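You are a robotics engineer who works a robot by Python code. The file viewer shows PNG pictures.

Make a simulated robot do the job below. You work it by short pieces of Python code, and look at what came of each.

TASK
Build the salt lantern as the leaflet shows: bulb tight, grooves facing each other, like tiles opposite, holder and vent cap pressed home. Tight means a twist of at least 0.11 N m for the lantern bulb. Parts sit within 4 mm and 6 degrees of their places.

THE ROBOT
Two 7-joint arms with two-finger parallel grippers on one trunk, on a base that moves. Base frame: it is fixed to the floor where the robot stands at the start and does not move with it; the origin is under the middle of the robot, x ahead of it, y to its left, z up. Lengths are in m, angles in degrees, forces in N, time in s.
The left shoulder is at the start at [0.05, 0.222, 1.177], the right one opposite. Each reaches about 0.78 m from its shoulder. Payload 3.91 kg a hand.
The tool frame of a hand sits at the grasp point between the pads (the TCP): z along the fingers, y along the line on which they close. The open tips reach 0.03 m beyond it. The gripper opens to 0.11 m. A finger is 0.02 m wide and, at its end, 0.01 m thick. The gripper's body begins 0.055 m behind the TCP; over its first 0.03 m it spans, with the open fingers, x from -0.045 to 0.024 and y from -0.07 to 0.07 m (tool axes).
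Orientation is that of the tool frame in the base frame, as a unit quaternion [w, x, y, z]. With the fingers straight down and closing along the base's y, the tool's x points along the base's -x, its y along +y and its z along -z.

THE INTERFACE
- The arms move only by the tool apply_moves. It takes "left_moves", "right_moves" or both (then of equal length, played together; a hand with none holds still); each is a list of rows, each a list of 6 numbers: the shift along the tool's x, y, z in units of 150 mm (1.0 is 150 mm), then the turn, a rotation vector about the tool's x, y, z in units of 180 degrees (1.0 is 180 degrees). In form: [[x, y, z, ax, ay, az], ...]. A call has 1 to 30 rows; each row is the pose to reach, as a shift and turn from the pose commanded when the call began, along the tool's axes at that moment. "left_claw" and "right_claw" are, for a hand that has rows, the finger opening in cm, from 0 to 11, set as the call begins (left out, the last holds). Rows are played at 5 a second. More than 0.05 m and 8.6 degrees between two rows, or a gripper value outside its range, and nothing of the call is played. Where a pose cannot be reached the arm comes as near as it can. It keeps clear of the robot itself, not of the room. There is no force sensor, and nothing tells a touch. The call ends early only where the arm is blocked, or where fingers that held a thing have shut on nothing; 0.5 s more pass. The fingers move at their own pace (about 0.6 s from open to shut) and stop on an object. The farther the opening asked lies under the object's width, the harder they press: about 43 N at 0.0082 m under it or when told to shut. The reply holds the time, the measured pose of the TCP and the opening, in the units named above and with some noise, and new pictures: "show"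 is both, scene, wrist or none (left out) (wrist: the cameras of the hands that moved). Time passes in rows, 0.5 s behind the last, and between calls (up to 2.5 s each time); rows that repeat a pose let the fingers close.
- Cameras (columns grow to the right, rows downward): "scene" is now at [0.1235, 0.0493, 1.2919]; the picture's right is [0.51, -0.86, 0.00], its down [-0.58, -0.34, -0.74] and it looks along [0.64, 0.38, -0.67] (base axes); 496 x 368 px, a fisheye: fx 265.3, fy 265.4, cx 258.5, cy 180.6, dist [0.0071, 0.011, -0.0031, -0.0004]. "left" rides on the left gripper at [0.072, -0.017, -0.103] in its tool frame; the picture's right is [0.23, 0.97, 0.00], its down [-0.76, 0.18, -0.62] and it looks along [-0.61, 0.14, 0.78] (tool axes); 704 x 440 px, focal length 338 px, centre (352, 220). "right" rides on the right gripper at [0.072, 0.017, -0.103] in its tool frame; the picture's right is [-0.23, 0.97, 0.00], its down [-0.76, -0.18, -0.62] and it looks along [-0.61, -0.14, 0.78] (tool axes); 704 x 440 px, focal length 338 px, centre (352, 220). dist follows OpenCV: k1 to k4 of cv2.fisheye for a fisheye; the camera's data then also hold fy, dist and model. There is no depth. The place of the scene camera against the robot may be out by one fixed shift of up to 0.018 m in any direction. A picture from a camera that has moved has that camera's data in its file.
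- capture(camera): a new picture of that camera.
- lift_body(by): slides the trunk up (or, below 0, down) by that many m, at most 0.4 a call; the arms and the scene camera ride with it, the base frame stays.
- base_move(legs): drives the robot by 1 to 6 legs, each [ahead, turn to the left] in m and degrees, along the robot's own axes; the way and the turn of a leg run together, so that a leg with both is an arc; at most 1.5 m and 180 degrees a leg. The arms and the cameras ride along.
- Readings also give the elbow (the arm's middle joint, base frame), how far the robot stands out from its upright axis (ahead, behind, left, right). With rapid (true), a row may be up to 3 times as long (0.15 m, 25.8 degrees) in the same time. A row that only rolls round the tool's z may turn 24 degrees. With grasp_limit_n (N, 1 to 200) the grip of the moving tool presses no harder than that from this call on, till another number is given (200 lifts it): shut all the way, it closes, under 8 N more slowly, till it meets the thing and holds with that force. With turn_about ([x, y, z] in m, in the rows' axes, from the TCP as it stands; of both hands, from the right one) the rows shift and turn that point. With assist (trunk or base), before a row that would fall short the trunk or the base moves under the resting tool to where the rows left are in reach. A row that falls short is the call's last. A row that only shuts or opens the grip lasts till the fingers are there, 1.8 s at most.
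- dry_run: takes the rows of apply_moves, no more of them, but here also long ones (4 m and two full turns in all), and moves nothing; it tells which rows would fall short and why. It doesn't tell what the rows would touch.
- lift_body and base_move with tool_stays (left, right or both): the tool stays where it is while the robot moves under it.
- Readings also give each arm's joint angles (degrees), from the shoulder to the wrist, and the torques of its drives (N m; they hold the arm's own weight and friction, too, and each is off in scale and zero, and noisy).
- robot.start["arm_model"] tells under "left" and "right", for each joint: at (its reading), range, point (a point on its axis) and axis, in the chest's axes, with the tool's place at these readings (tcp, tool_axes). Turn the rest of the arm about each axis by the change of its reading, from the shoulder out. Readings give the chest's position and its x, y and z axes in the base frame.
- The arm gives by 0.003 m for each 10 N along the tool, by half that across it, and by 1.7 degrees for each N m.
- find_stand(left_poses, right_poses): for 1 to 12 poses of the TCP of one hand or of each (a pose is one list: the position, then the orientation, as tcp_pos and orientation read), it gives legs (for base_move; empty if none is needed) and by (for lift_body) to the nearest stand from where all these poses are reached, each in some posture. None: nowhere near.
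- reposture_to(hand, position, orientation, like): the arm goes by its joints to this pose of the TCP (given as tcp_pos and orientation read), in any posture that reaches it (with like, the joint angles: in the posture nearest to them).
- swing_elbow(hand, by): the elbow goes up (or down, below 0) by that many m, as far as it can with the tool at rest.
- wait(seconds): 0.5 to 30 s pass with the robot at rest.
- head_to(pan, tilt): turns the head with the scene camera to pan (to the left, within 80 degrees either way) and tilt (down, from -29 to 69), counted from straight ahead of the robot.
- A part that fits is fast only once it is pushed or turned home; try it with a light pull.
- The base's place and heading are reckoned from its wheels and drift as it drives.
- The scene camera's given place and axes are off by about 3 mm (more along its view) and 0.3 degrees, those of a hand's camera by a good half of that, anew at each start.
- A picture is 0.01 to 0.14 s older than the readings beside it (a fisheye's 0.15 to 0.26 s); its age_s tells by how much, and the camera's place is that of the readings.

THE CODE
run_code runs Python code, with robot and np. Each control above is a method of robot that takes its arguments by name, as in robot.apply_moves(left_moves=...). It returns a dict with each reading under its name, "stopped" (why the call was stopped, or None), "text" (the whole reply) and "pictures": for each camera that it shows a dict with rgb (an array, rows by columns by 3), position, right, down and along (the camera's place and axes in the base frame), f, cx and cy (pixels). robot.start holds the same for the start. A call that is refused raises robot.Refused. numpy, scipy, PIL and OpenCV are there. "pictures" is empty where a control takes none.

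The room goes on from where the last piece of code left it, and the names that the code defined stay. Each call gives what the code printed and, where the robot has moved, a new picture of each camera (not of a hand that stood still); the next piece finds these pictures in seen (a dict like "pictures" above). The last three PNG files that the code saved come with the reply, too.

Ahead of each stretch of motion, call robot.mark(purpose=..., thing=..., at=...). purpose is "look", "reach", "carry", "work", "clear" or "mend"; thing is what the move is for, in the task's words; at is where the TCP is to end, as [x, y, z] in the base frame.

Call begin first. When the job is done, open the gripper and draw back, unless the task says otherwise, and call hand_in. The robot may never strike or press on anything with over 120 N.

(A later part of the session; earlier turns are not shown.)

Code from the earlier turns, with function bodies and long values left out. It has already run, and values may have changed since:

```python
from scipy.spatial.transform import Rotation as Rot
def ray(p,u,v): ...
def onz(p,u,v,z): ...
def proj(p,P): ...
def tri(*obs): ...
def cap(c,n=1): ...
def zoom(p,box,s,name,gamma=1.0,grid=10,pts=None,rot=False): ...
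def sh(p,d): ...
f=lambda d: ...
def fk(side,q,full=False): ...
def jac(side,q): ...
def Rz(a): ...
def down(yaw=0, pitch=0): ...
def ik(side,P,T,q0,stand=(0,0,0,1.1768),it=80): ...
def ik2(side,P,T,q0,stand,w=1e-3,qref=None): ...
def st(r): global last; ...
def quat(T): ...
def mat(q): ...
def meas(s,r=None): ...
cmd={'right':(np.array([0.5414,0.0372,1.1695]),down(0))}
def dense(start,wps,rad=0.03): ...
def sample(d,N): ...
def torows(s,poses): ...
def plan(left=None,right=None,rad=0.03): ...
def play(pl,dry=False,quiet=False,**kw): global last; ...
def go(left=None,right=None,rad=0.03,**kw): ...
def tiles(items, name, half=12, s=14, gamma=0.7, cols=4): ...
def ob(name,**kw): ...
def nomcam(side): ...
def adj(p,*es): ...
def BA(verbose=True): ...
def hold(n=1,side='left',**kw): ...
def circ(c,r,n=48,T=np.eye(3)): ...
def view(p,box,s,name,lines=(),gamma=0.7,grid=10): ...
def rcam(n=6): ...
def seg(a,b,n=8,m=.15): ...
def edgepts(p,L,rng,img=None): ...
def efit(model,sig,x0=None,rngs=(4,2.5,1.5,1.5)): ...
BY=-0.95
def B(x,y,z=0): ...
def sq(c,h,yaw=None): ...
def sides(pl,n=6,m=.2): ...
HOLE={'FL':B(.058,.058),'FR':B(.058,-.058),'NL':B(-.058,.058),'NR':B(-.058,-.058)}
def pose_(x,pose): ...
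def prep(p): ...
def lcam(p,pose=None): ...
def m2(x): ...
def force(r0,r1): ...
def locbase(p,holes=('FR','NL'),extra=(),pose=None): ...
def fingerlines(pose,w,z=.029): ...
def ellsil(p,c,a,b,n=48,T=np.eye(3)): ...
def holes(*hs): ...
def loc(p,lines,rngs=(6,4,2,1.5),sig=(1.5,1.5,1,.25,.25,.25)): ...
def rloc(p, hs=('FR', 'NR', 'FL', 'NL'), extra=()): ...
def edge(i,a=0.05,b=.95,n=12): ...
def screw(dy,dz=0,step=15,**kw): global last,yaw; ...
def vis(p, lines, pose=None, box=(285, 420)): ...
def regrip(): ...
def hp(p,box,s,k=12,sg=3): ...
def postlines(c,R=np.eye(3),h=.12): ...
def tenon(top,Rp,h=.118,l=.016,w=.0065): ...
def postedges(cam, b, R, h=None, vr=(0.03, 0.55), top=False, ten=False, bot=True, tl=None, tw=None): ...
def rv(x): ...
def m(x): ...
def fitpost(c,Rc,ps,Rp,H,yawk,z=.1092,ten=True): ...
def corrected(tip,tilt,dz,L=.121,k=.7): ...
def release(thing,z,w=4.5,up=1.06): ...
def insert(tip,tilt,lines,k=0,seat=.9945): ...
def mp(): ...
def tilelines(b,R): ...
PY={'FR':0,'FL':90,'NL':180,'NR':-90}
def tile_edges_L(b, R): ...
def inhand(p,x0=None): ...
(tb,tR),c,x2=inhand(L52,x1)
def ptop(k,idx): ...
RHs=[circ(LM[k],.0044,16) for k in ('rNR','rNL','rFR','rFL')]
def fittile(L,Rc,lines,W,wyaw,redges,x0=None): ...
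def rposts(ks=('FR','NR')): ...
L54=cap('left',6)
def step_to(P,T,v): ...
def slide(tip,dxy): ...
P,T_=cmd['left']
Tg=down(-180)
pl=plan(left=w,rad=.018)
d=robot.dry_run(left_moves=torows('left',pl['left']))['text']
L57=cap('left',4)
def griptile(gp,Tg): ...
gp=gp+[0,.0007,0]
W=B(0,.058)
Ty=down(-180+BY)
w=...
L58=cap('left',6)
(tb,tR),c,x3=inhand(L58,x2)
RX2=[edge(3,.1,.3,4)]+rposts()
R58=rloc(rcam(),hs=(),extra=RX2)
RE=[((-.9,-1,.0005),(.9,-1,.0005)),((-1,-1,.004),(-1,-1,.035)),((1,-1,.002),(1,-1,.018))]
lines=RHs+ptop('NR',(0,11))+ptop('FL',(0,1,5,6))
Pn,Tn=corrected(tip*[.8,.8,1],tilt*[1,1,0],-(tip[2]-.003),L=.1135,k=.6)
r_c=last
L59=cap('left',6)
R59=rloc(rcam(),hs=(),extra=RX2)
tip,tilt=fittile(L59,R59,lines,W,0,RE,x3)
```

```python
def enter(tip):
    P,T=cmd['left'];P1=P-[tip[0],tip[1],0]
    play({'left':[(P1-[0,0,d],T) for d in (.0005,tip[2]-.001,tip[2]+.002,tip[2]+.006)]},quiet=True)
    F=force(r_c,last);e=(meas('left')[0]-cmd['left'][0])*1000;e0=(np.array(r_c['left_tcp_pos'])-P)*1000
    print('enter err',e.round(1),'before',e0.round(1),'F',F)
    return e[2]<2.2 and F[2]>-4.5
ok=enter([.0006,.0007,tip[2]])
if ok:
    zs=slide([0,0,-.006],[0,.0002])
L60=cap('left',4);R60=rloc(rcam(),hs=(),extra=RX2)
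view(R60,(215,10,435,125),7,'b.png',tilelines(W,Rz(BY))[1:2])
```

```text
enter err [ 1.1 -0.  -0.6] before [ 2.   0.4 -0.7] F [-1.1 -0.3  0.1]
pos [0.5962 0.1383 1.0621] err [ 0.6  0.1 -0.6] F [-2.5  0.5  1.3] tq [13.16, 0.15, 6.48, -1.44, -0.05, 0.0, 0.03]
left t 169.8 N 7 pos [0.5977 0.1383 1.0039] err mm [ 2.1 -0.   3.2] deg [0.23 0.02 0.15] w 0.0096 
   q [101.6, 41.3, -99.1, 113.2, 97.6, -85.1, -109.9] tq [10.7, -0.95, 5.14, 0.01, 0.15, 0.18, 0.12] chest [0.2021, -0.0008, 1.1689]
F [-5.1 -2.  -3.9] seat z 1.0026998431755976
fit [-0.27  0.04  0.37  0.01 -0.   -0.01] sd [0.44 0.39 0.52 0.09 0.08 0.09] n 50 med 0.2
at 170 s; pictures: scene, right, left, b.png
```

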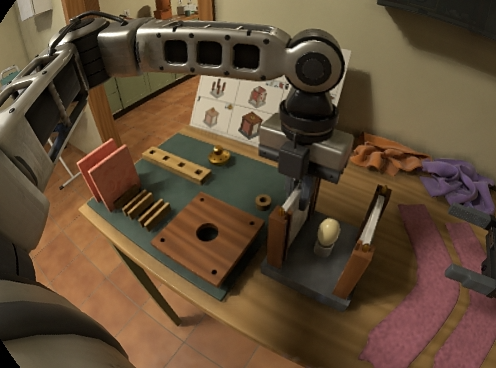

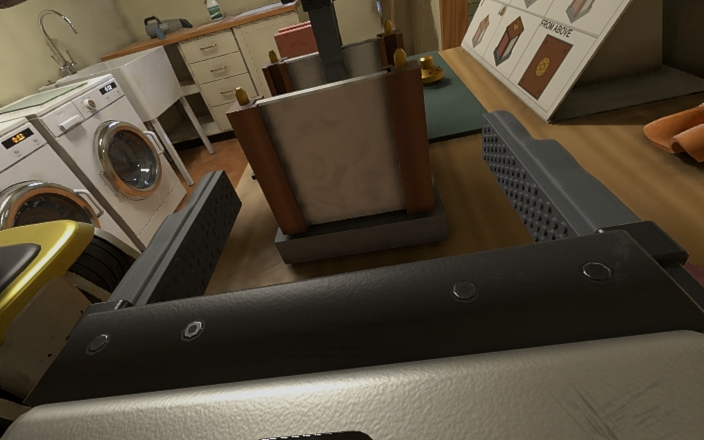

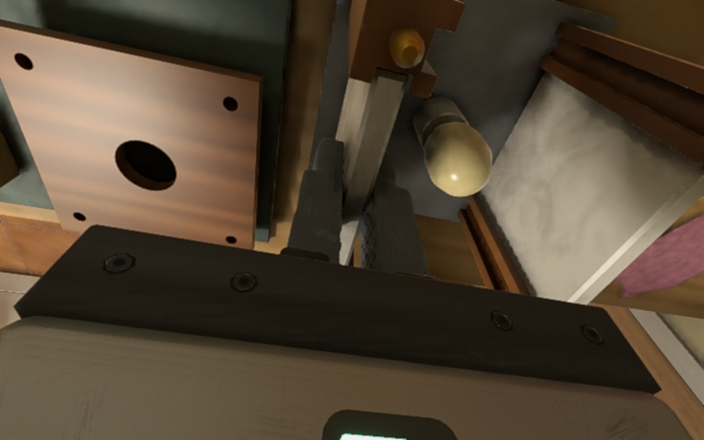

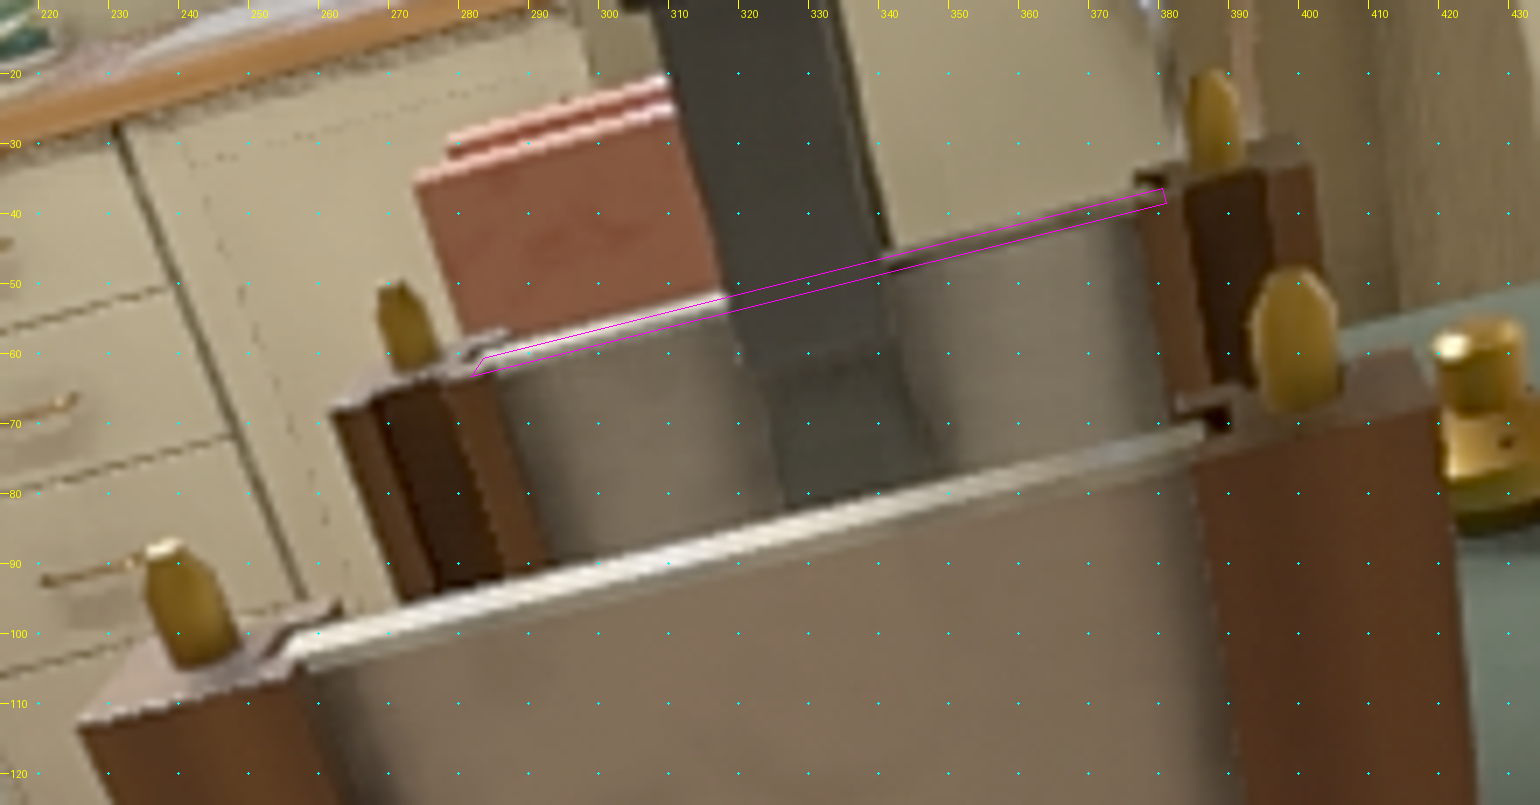

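```python
P,T_=cmd['left']
robot.mark(purpose='clear',thing='second white tile',at=[P[0],P[1],1.075])
hold(1,left_claw=3.4,quiet=True);assert last['left_grip_width']>.028
gp=np.array([.5079,.5100,.980])
robot.mark(purpose='reach',thing='first pink tile',at=gp.tolist())
Tg=down(-180);w=[([P[0],P[1],1.075],T_,.03),([gp[0],gp[1],1.05],Tg),(gp,Tg,.02)]
print(robot.dry_run(left_moves=torows('left',plan(left=w,rad=.018)['left']))['text'])
Tg=down(0);w=[([P[0],P[1],1.05],T_,.03),([P[0]-.003,P[1]+.02,1.08],down(-168),.03),([.55,.33,1.07],down(-85)),([gp[0],gp[1],1.04],Tg),(gp,Tg,.02)]
pl=plan(left=w,rad=.015);print(len(pl['left']),robot.dry_run(left_moves=torows('left',pl['left'][1::2]))['text'])
```

```text
left hand would fall short: row 13, 14, 15, 16 (row 13: joint 7 at its end (1 is at the shoulder); short by 0.01 m and 0.0 degrees; another posture of the arm reaches the last pose; with assist the robot looks for a place from which the rows are in reach)
29 left hand would fall short: row 13, 14 (row 13: joint 7 at its end (1 is at the shoulder); short by 0.016 m and 179.0 degrees; another posture of the arm reaches the last pose; with assist the robot looks for a place from which the rows are in reach)
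at 171 s; pictures: scene, right, left
```

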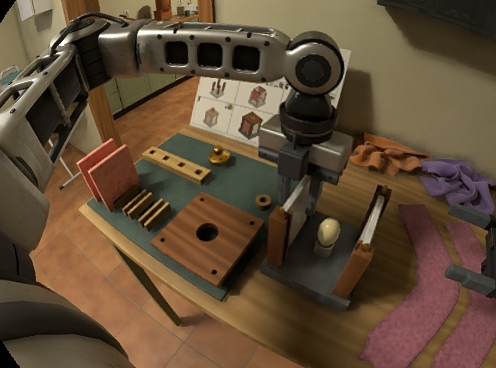

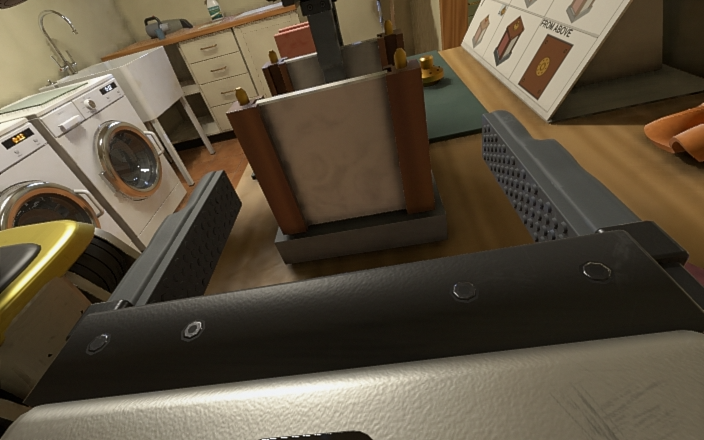

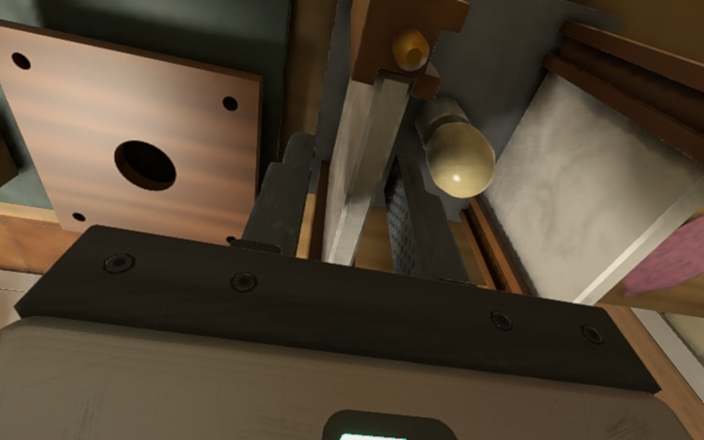

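```python
def torows(s,poses):
    P0,T0=cmd[s];rows=[];prev=np.zeros(3)
    for P,T in poses:
        v=Rot.from_matrix(T0.T@T).as_rotvec();n=np.linalg.norm(v)
        if n>1e-6:
            v2=v-2*np.pi*v/n
            if np.linalg.norm(v2-prev)<np.linalg.norm(v-prev): v=v2
        prev=v;rows.append(np.concatenate([T0.T@(P-P0)/.15,v/np.pi]).tolist())
    return rows
d=robot.dry_run(left_moves=torows('left',pl['left']))['text'];print(d)
assert d.startswith('every')
play(pl)
L61=cap('left',4);(tb,tR),c,x1=inhand(L61)
view(c,(300,0,460,270),4,'a.png',tile_edges_L(tb,tR))
```

```text
every row is in reach
left t 176.8 N 29 pos [0.5068 0.5093 0.979 ] err mm [-1.1 -0.7 -1. ] deg [-0.11  0.11  0.  ] w 0.0336 
   q [110.6, 100.7, -107.3, 105.9, 87.3, -94.0, 5.6] tq [4.5, -2.95, 6.14, 0.48, -0.04, 0.06, 0.0] chest [0.2022, -0.0009, 1.1683]
fit [ 1.31  0.32 -0.16  0.44  0.11 -0.02] sd [0.13 0.14 0.72 0.08 0.07 0.2 ] n 38 med 0.08
at 177 s; pictures: scene, right, left, a.png
```

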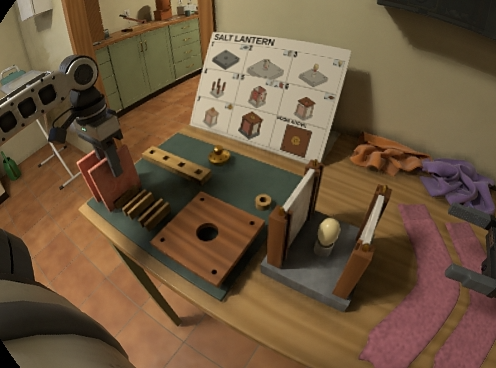

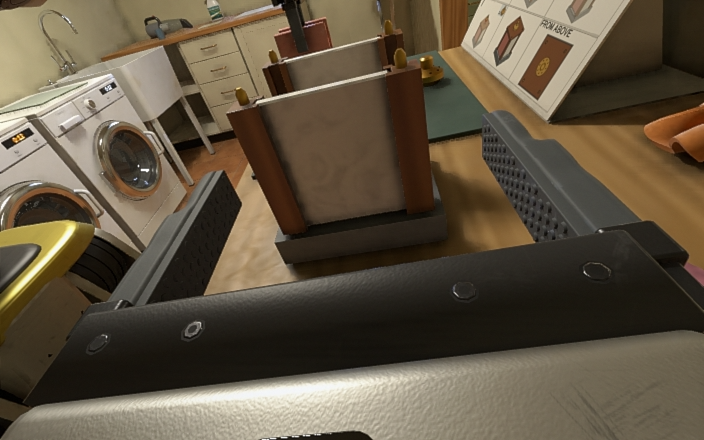

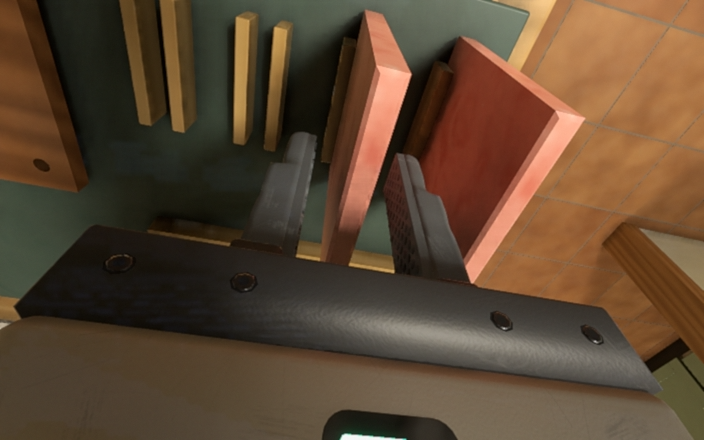

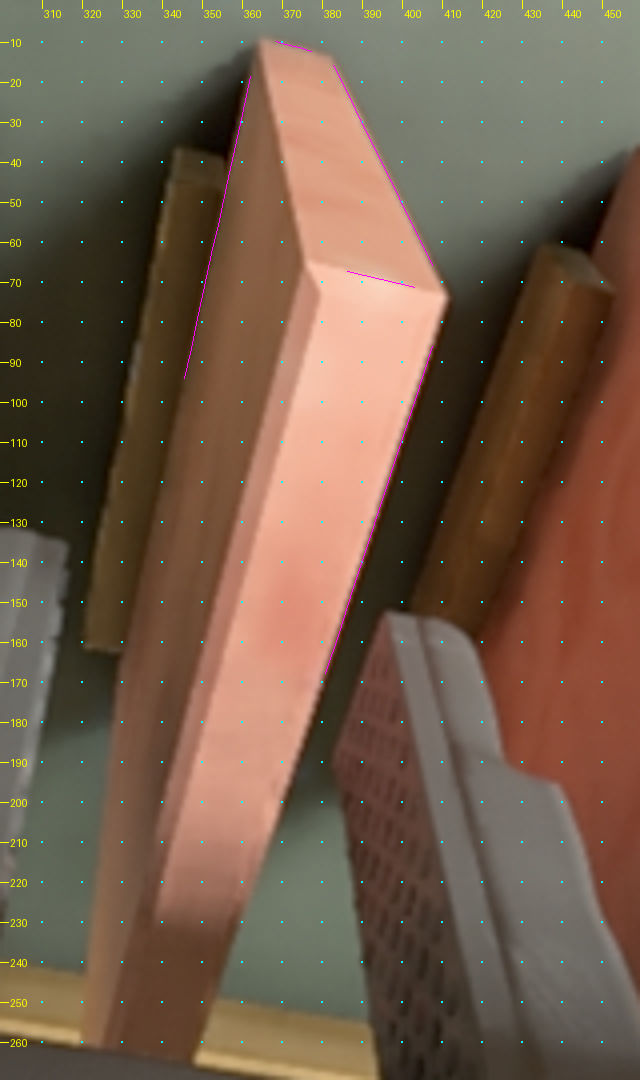

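```python
gp=gp+[0,.0006,0];griptile(gp,Tg)
W=B(.058,0);Ty=down(-90+BY)
robot.mark(purpose='carry',thing='first pink tile',at=[W[0],W[1],1.003])
w=[(gp+[0,0,.012],Tg,.008),(gp+[0,0,.06],Tg,.025),([.615,.27,1.158],down(-60),.04),([W[0]-.0005,W[1]+.001,1.158],Ty,.03),([W[0]-.0005,W[1]+.001,1.130],Ty,.01)]
pl=plan(left=w,rad=.03);d=robot.dry_run(left_moves=torows('left',pl['left']))['text'];print(d);assert d.startswith('every')
play(pl);r_c=last
L62=cap('left',6);(tb,tR),c,x3=inhand(L62,x2)
R62=rloc(rcam(),hs=(),extra=RX2)
lines=ptop('NR',(0,11))+ptop('FL',(11,5,6,10))+[edge(1,.3,.7)]
RE=[((-1,-1,.0008),(-1,1,.0008)),((-.9,1,.0005),(.9,1,.0005)),((-1,-1,.012),(-1,-1,.035)),((1,1,.003),(1,1,.018))]
tip,tilt=fittile(L62,R62,lines,W,90,RE,x3)
tiles([(L54,372,20,'first tile'),(L62,372,20,'now')],'c.png',half=28,s=12,cols=2,gamma=.5)
```

```text
every row is in reach
left t 182.8 N 21 pos [0.6511 0.0792 1.13  ] err mm [-1.1 -0.5  0. ] deg [-0.08  0.08 -0.02] w 0.0097 
   q [112.4, 24.3, -92.4, 87.5, 110.3, -97.7, -26.9] tq [15.13, 1.2, 6.67, -1.89, -0.07, 0.06, 0.07] chest [0.2009, 0.0004, 1.1683]
fit [ 1.79 -0.33 -0.33  0.44  1.09  0.21] sd [0.14 0.15 0.81 0.09 0.08 0.25] n 34 med 0.16
fit [-0.42  0.12  0.4   0.01 -0.   -0.02] sd [0.45 0.39 0.52 0.09 0.08 0.09] n 49 med 0.22
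fit [ 2.56 -0.32  0.32  0.02  0.36 -0.39  1.94 -0.75 -1.82  0.14  0.88  1.34] sd [0.28 0.37 0.48 0.18 0.09 0.1  0.12 0.12 0.44 0.08 0.06 0.15] n 90 med 0.31
off cmd [ 1.1 -1.5 -1. ] edge centre mm [-1.02  0.37  8.94] tilt [ 0.81  0.56 -1.76]
at 183 s; pictures: scene, right, left, a.png, b.png, c.png
```

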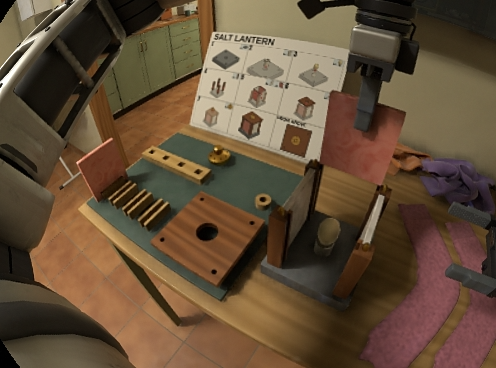

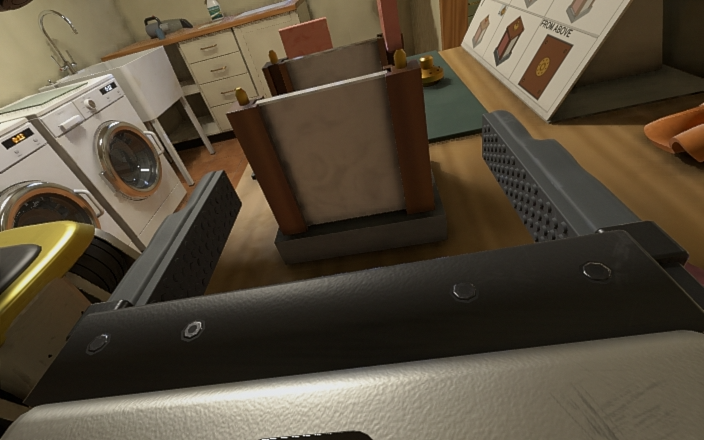

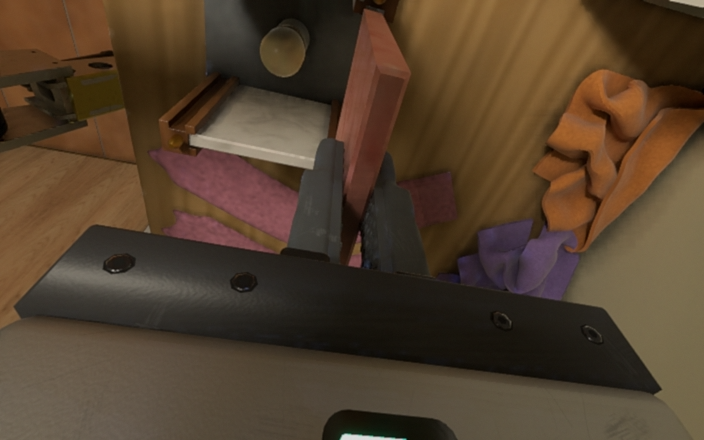

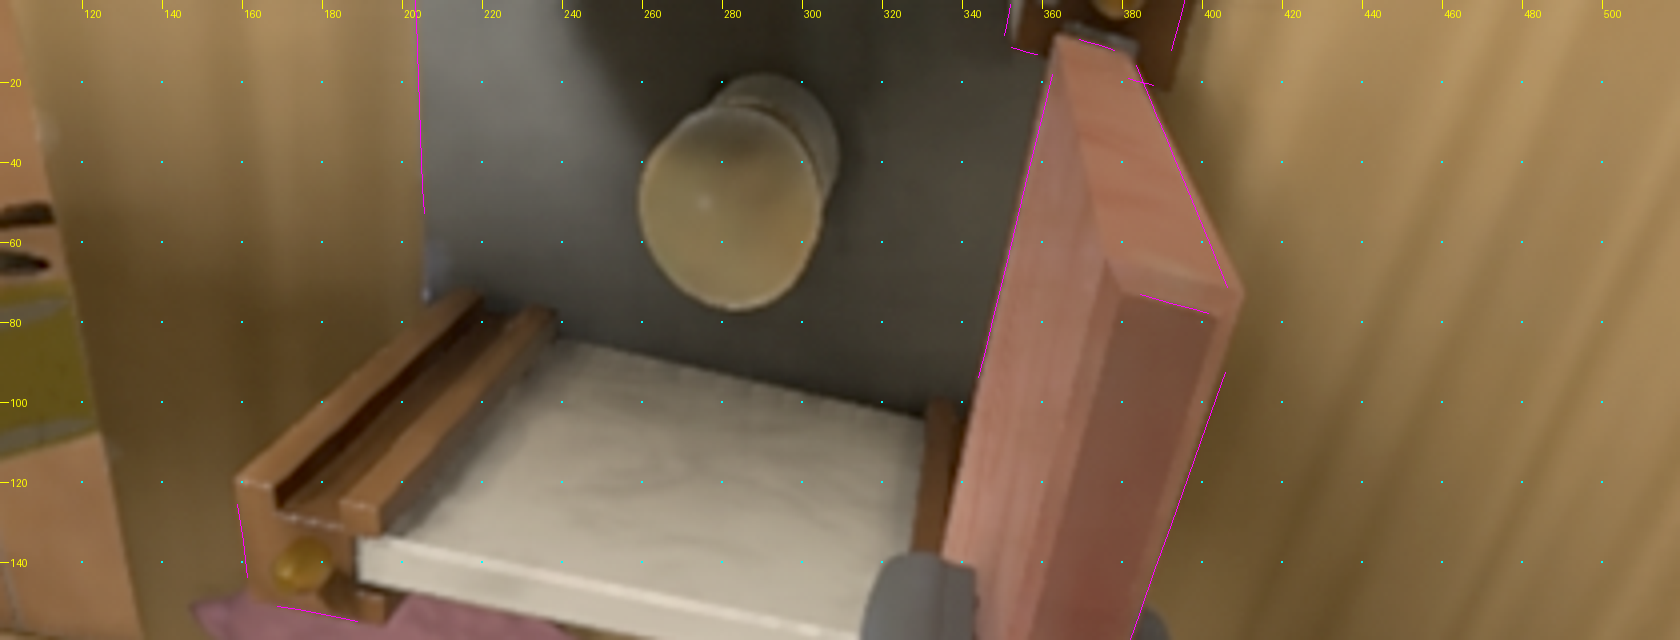

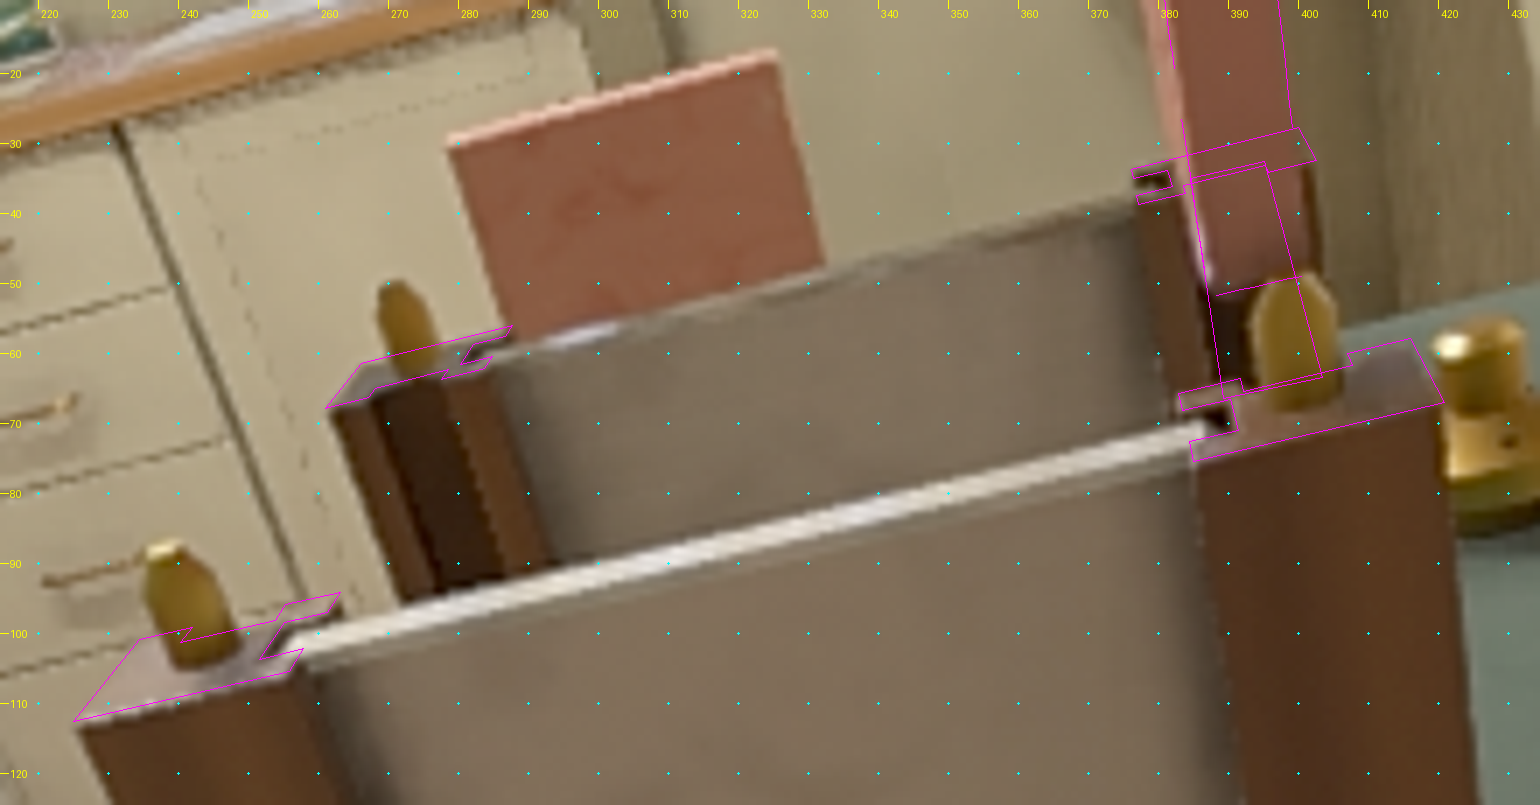

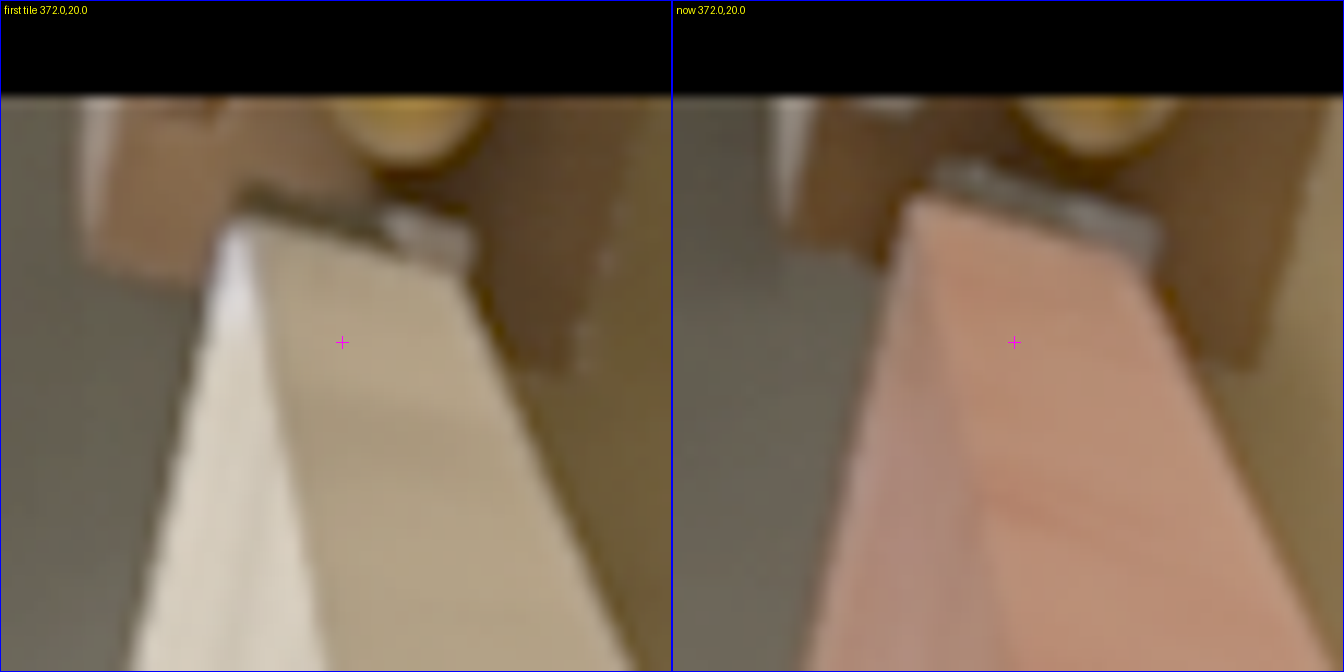

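```python
R62=rloc(rcam(16),hs=(),extra=RX2)
Rw=Rz(BY+90);b=W+[0,0,.12+.008]
view(R62,(365,0,430,90),12,'a.png',tilelines(b,Rw)+[postlines(HOLE[k]+[0,0,.12],Rz(BY+PY[k]))[0] for k in ('FR','FL')]+[circ(HOLE['FR']+[0,0,.12],.004),circ(HOLE['FR']+[0,0,.126],.004)],gamma=.6)
zoom(R62,(365,0,430,90),12,'b.png',.6)
tiles([(L54,335,120,'first tile'),(L59,335,120,'second'),(L62,335,120,'now')],'c.png',half=28,s=10,cols=3,gamma=.5)
```

```text
fit [-0.42  0.15  0.38  0.01  0.   -0.01] sd [0.44 0.39 0.52 0.09 0.08 0.09] n 49 med 0.2
at 183 s; pictures: a.png, b.png, c.png
```

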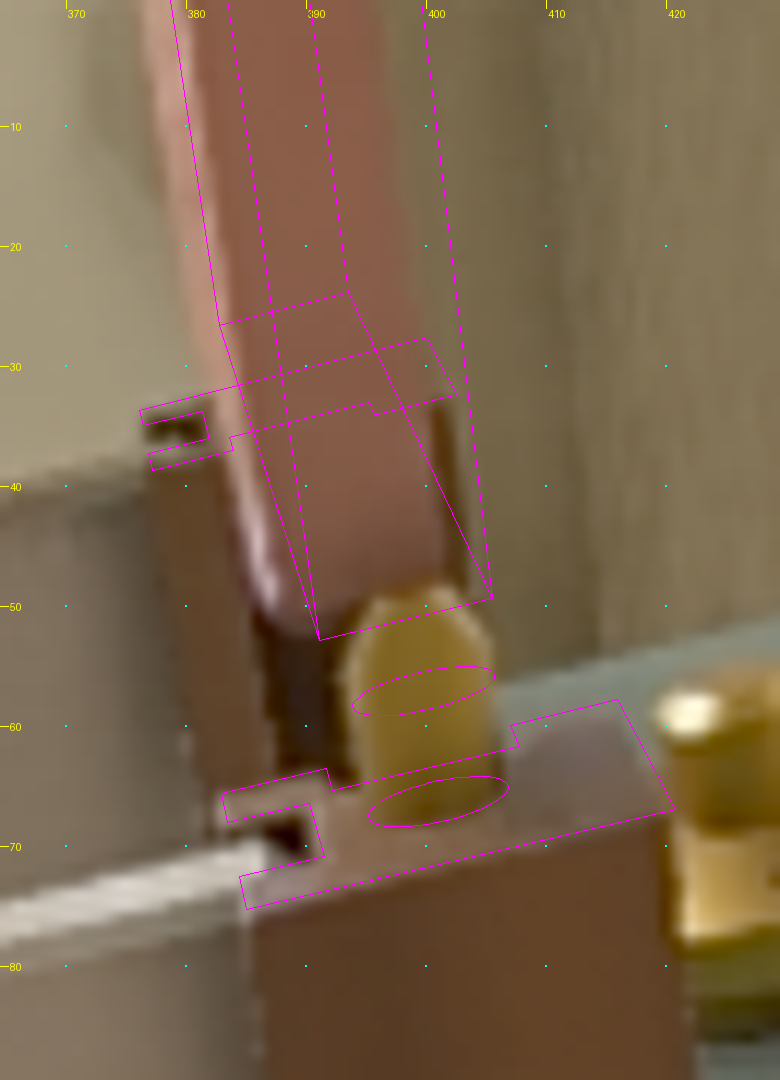

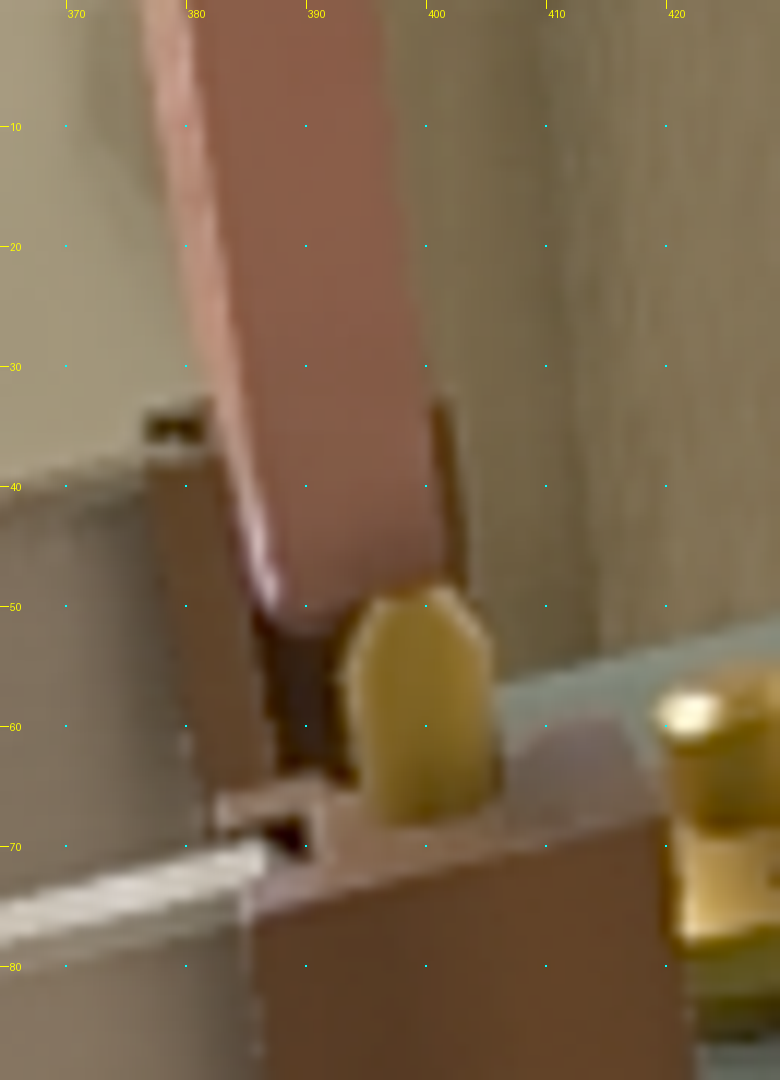

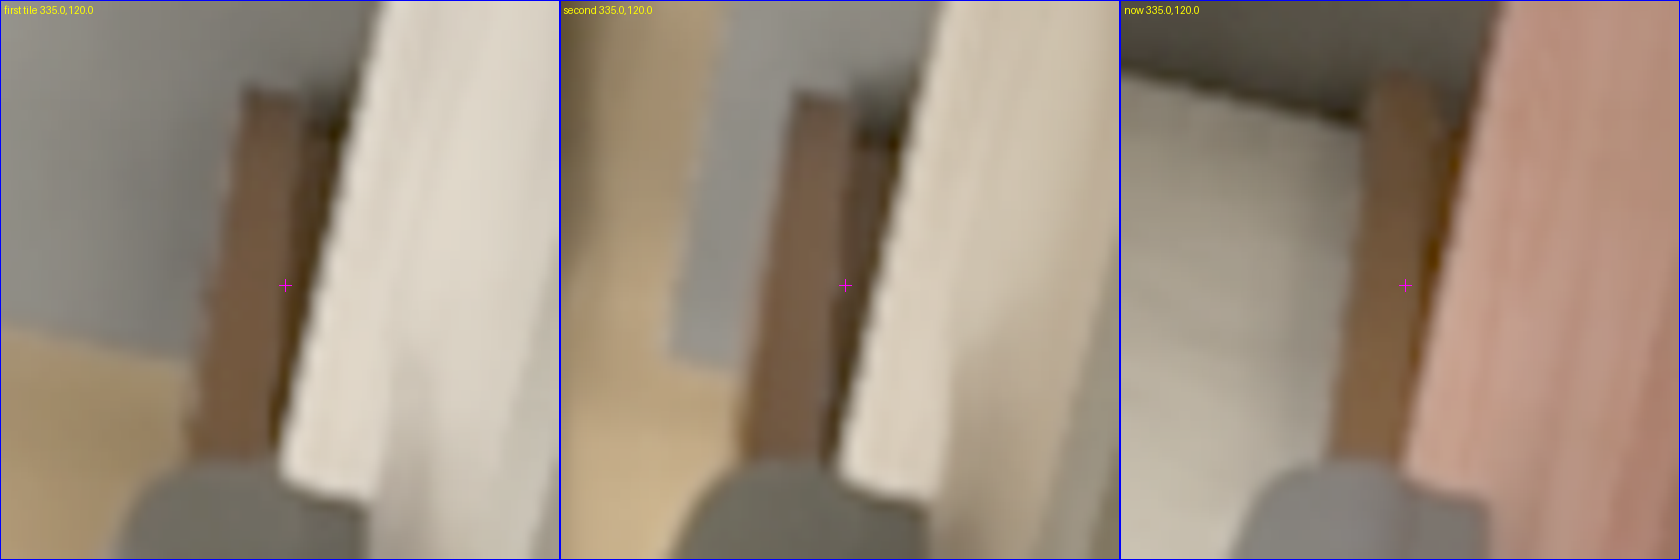

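```python
Pn,Tn=corrected([-.0013,0,0],[0,0,-.3],-.0045,L=.1135,k=1)
go(left=[(Pn,Tn,.003)]);r_c=last
L63=cap('left',6);R63=rloc(rcam(12),hs=(),extra=RX2)
b=W+[0,0,.12+.004]
view(R63,(365,0,430,90),12,'a.png',tilelines(b,Rw)+[circ(HOLE['FR']+[0,0,.12],.004),circ(HOLE['FR']+[0,0,.126],.004)],gamma=.6)
tiles([(L54,372,20,'first tile'),(L63,372,20,'now'),(L54,335,120,'first tile'),(L63,335,120,'now')],'c.png',half=28,s=10,cols=2,gamma=.5)
```

```text
left t 183.5 N 2 pos [0.6548 0.0806 1.125 ] err mm [ 1.3  0.9 -0.5] deg [-0.08  0.08  0.08] w 0.0097 
   q [112.0, 24.3, -92.7, 87.3, 109.9, -97.3, -26.7] tq [14.99, 0.39, 6.72, -2.16, -0.05, -0.01, -0.02] chest [0.2009, 0.0004, 1.1683]
fit [-0.3   0.07  0.34  0.01  0.01 -0.01] sd [0.44 0.38 0.51 0.09 0.08 0.09] n 50 med 0.19
at 184 s; pictures: scene, left, a.png, c.png
```

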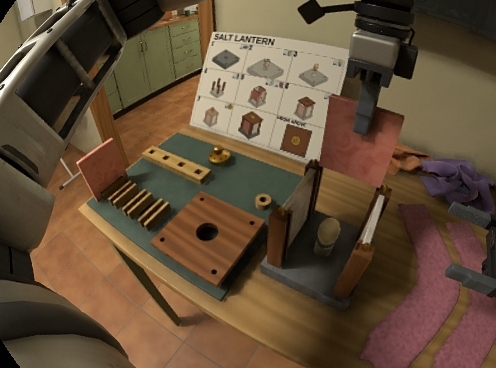

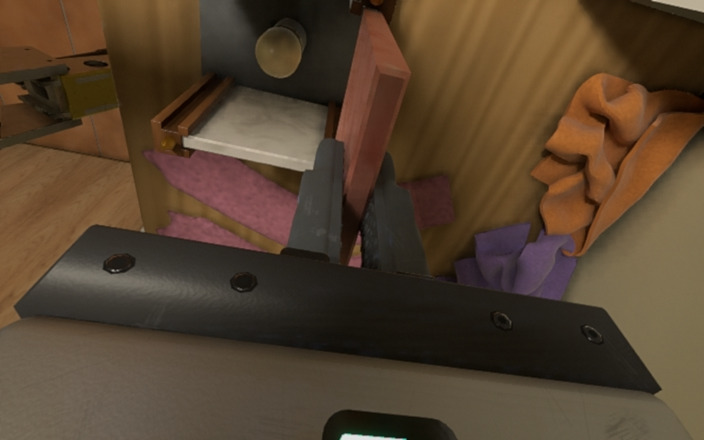

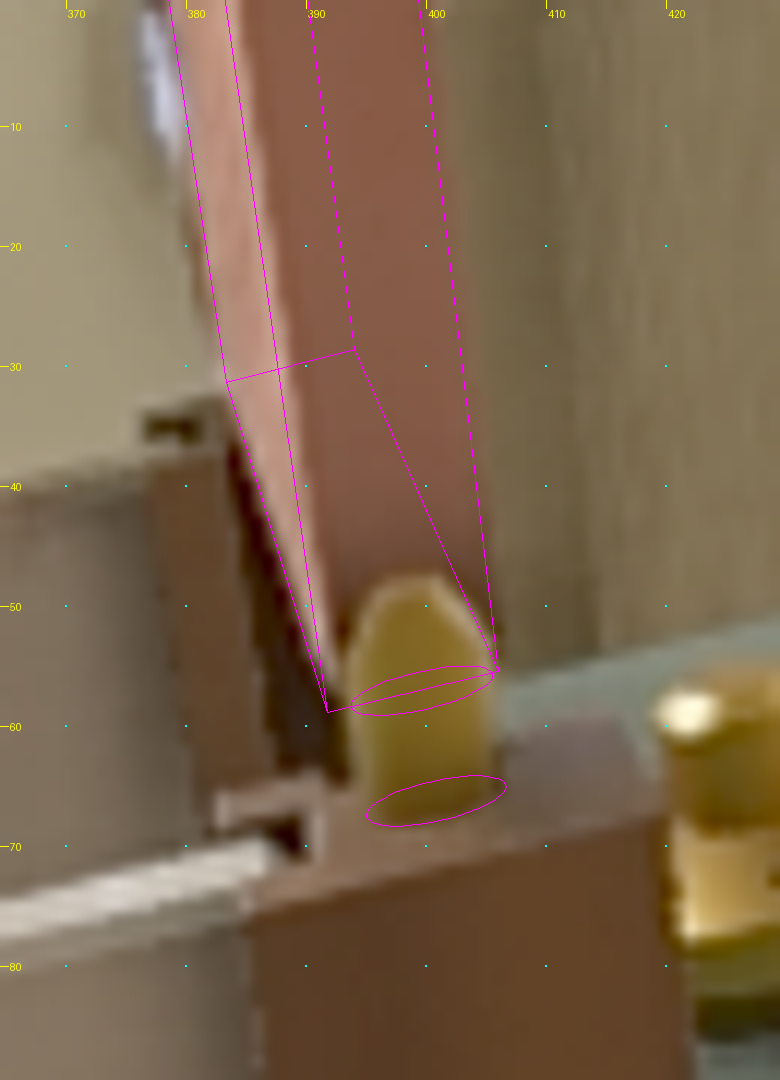

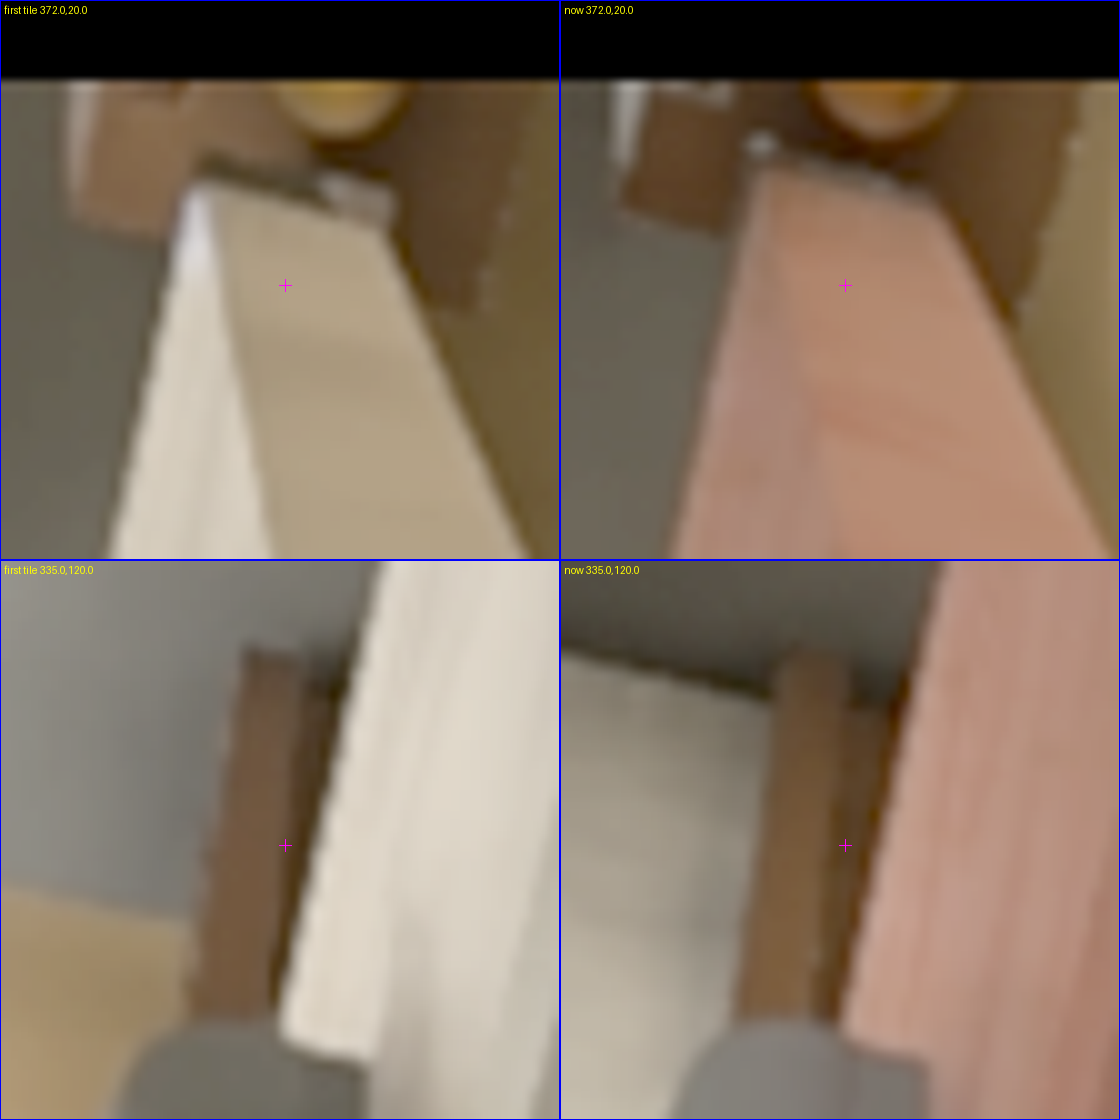

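```python
ok=enter([.0006,.0001,.004])
if ok:
    zs=slide([0,0,-.006],[0,0])
L64=cap('left',4);R64=rloc(rcam(),hs=(),extra=RX2)
view(R64,(215,10,435,125),7,'b.png',tilelines(W,Rw)[1:2])
```

```text
enter err [0.  0.2 0. ] before [ 1.3  0.9 -0.5] F [-1.1  1.2  1.2]
pos [0.6536 0.0798 1.0618] err [0.7 0.2 0.3] F [-1.8  1.6  1.4] tq [15.31, 1.11, 6.93, -1.53, -0.07, -0.02, 0.03]
left t 187.6 N 7 pos [0.6538 0.0792 1.0017] err mm [ 0.9 -0.4  2.2] deg [-0.08  0.08  0.  ] w 0.0097 
   q [100.3, 26.1, -99.2, 94.2, 99.0, -84.8, -23.6] tq [12.99, 0.5, 5.6, -1.27, -0.2, 0.3, 0.0] chest [0.2004, 0.0002, 1.1684]
F [-0.9 -0.  -4.3] seat z 1.0015
fit [-0.57  0.51  0.07  0.   -0.02  0.01] sd [0.45 0.4  0.51 0.09 0.08 0.09] n 50 med 0.2
at 188 s; pictures: scene, right, left, b.png
```

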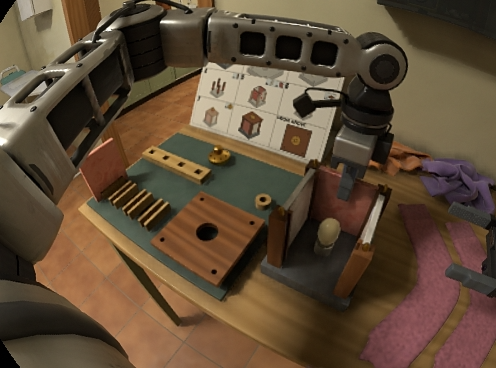

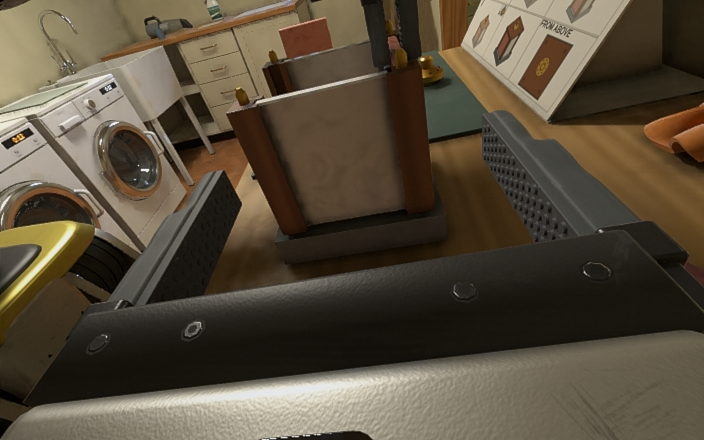

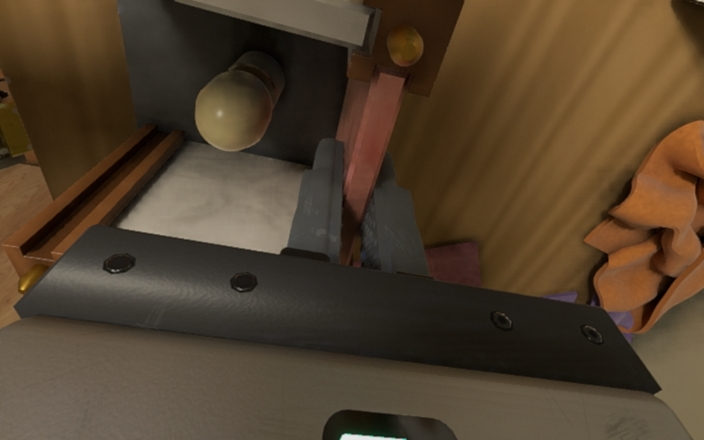

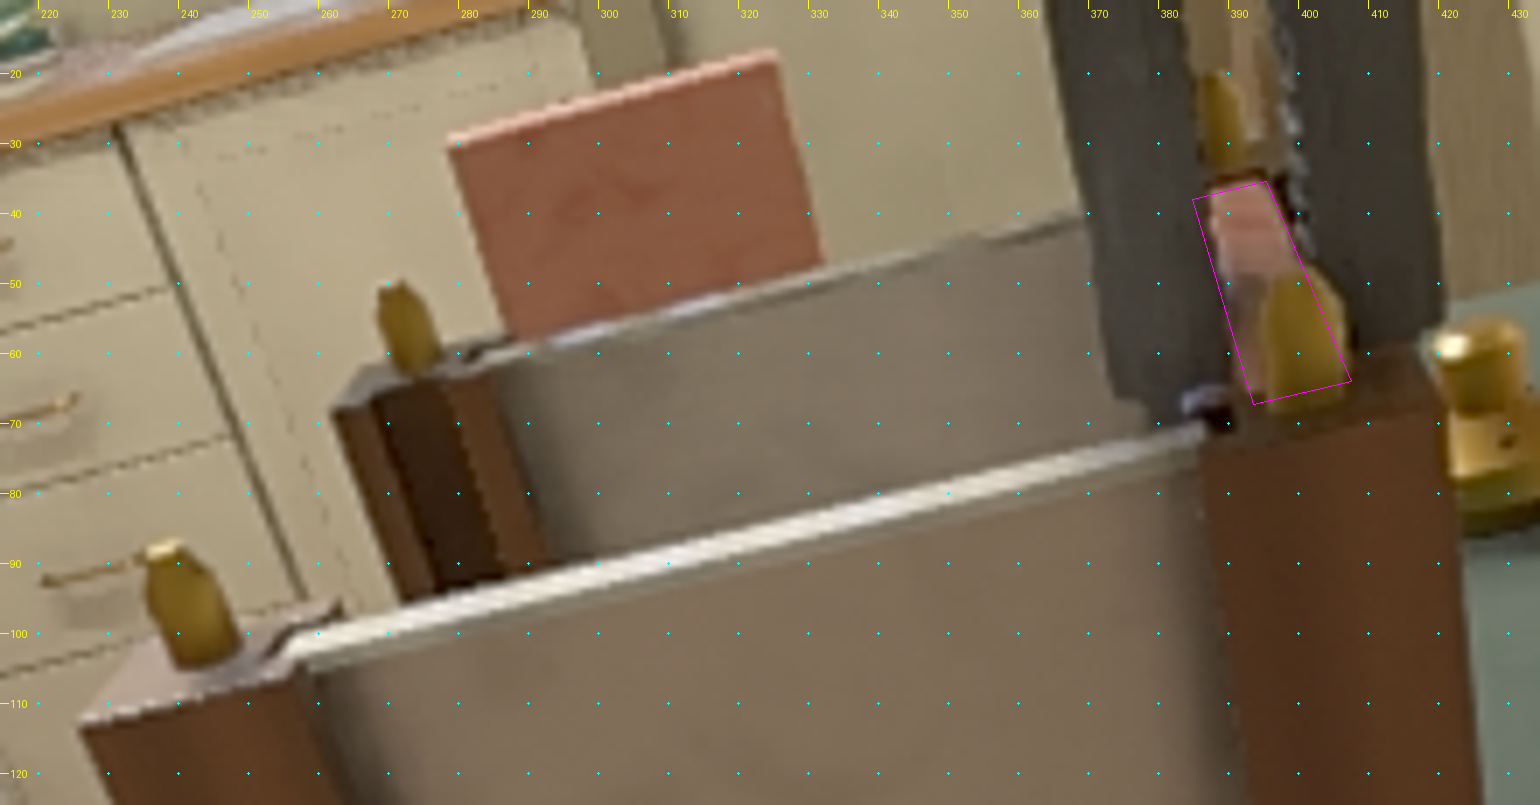

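```python
P,T_=cmd['left']
robot.mark(purpose='clear',thing='first pink tile',at=[P[0],P[1],1.075])
hold(1,left_claw=3.4,quiet=True);assert last['left_grip_width']>.028
gp=np.array([.5079,.5655,.980]);Tg=down(0)
robot.mark(purpose='reach',thing='second pink tile',at=gp.tolist())
w=[([P[0],P[1],1.082],T_,.03),([.61,.22,1.082],down(-62)),([gp[0],gp[1],1.045],Tg),(gp,Tg,.02)]
pl=plan(left=w,rad=.015);d=robot.dry_run(left_moves=torows('left',pl['left']))['text'];print(d);assert d.startswith('every')
play(pl)
L65=cap('left',4);(tb,tR),c,x1=inhand(L65,[1.3,0,0,.4,.1,0])
assert abs(x1[1])<3
gp=gp+[0,np.clip(x1[1]+.4,-2,2)*.7e-3,0];griptile(gp,Tg)
W=B(-.058,0);Ty=down(-90+BY+.2)
robot.mark(purpose='carry',thing='second pink tile',at=[W[0],W[1],1.003])
w=[(gp+[0,0,.012],Tg,.008),(gp+[0,0,.06],Tg,.025),([.535,.28,1.158],down(-60),.04),([W[0]-.0003,W[1],1.158],Ty,.03),([W[0]-.0003,W[1],1.127],Ty,.01)]
pl=plan(left=w,rad=.03);d=robot.dry_run(left_moves=torows('left',pl['left']))['text'];print(d);assert d.startswith('every')
play(pl);r_c=last
L66=cap('left',6);R66=rloc(rcam(12),hs=(),extra=RX2)
b=W+[0,0,.12+.005]
view(R66,(205,20,300,120),10,'a.png',tilelines(b,Rw)+[circ(HOLE['NR']+[0,0,.12],.004),circ(HOLE['NR']+[0,0,.126],.004)],gamma=.6)
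tiles([(L59,372,20,'second tile'),(L66,372,20,'now'),(L59,335,120,'second tile'),(L66,335,120,'now')],'c.png',half=28,s=10,cols=2,gamma=.5)
```

```text
every row is in reach
left t 192.4 N 19 pos [0.5084 0.5658 0.9778] err mm [ 0.5  0.3 -2.2] deg [-0.11  0.34  0.  ] w 0.0339 
   q [111.1, 99.5, -107.6, 93.7, 86.8, -93.9, -5.3] tq [4.8, -3.37, 6.5, 0.52, -0.04, 0.02, 0.08] chest [0.2027, 0.0005, 1.1711]
fit [ 2.   -1.   -0.14  0.4  -0.24  0.13] sd [0.13 0.14 0.71 0.08 0.07 0.21] n 38 med 0.11
every row is in reach
left t 199.1 N 22 pos [0.5386 0.0804 1.1286] err mm [ 2.2 -0.3  1.6] deg [-0.4   0.25  0.1 ] w 0.0102 
   q [117.0, 32.2, -89.5, 114.2, 117.3, -93.7, -7.7] tq [11.66, -0.04, 5.89, -3.11, -0.08, 0.04, -0.01] chest [0.2028, 0.0005, 1.1708]
fit [-0.41  0.36  0.14  0.   -0.    0.01] sd [0.45 0.4  0.51 0.09 0.08 0.09] n 47 med 0.18
at 199 s; pictures: scene, right, left, a.png, c.png
```

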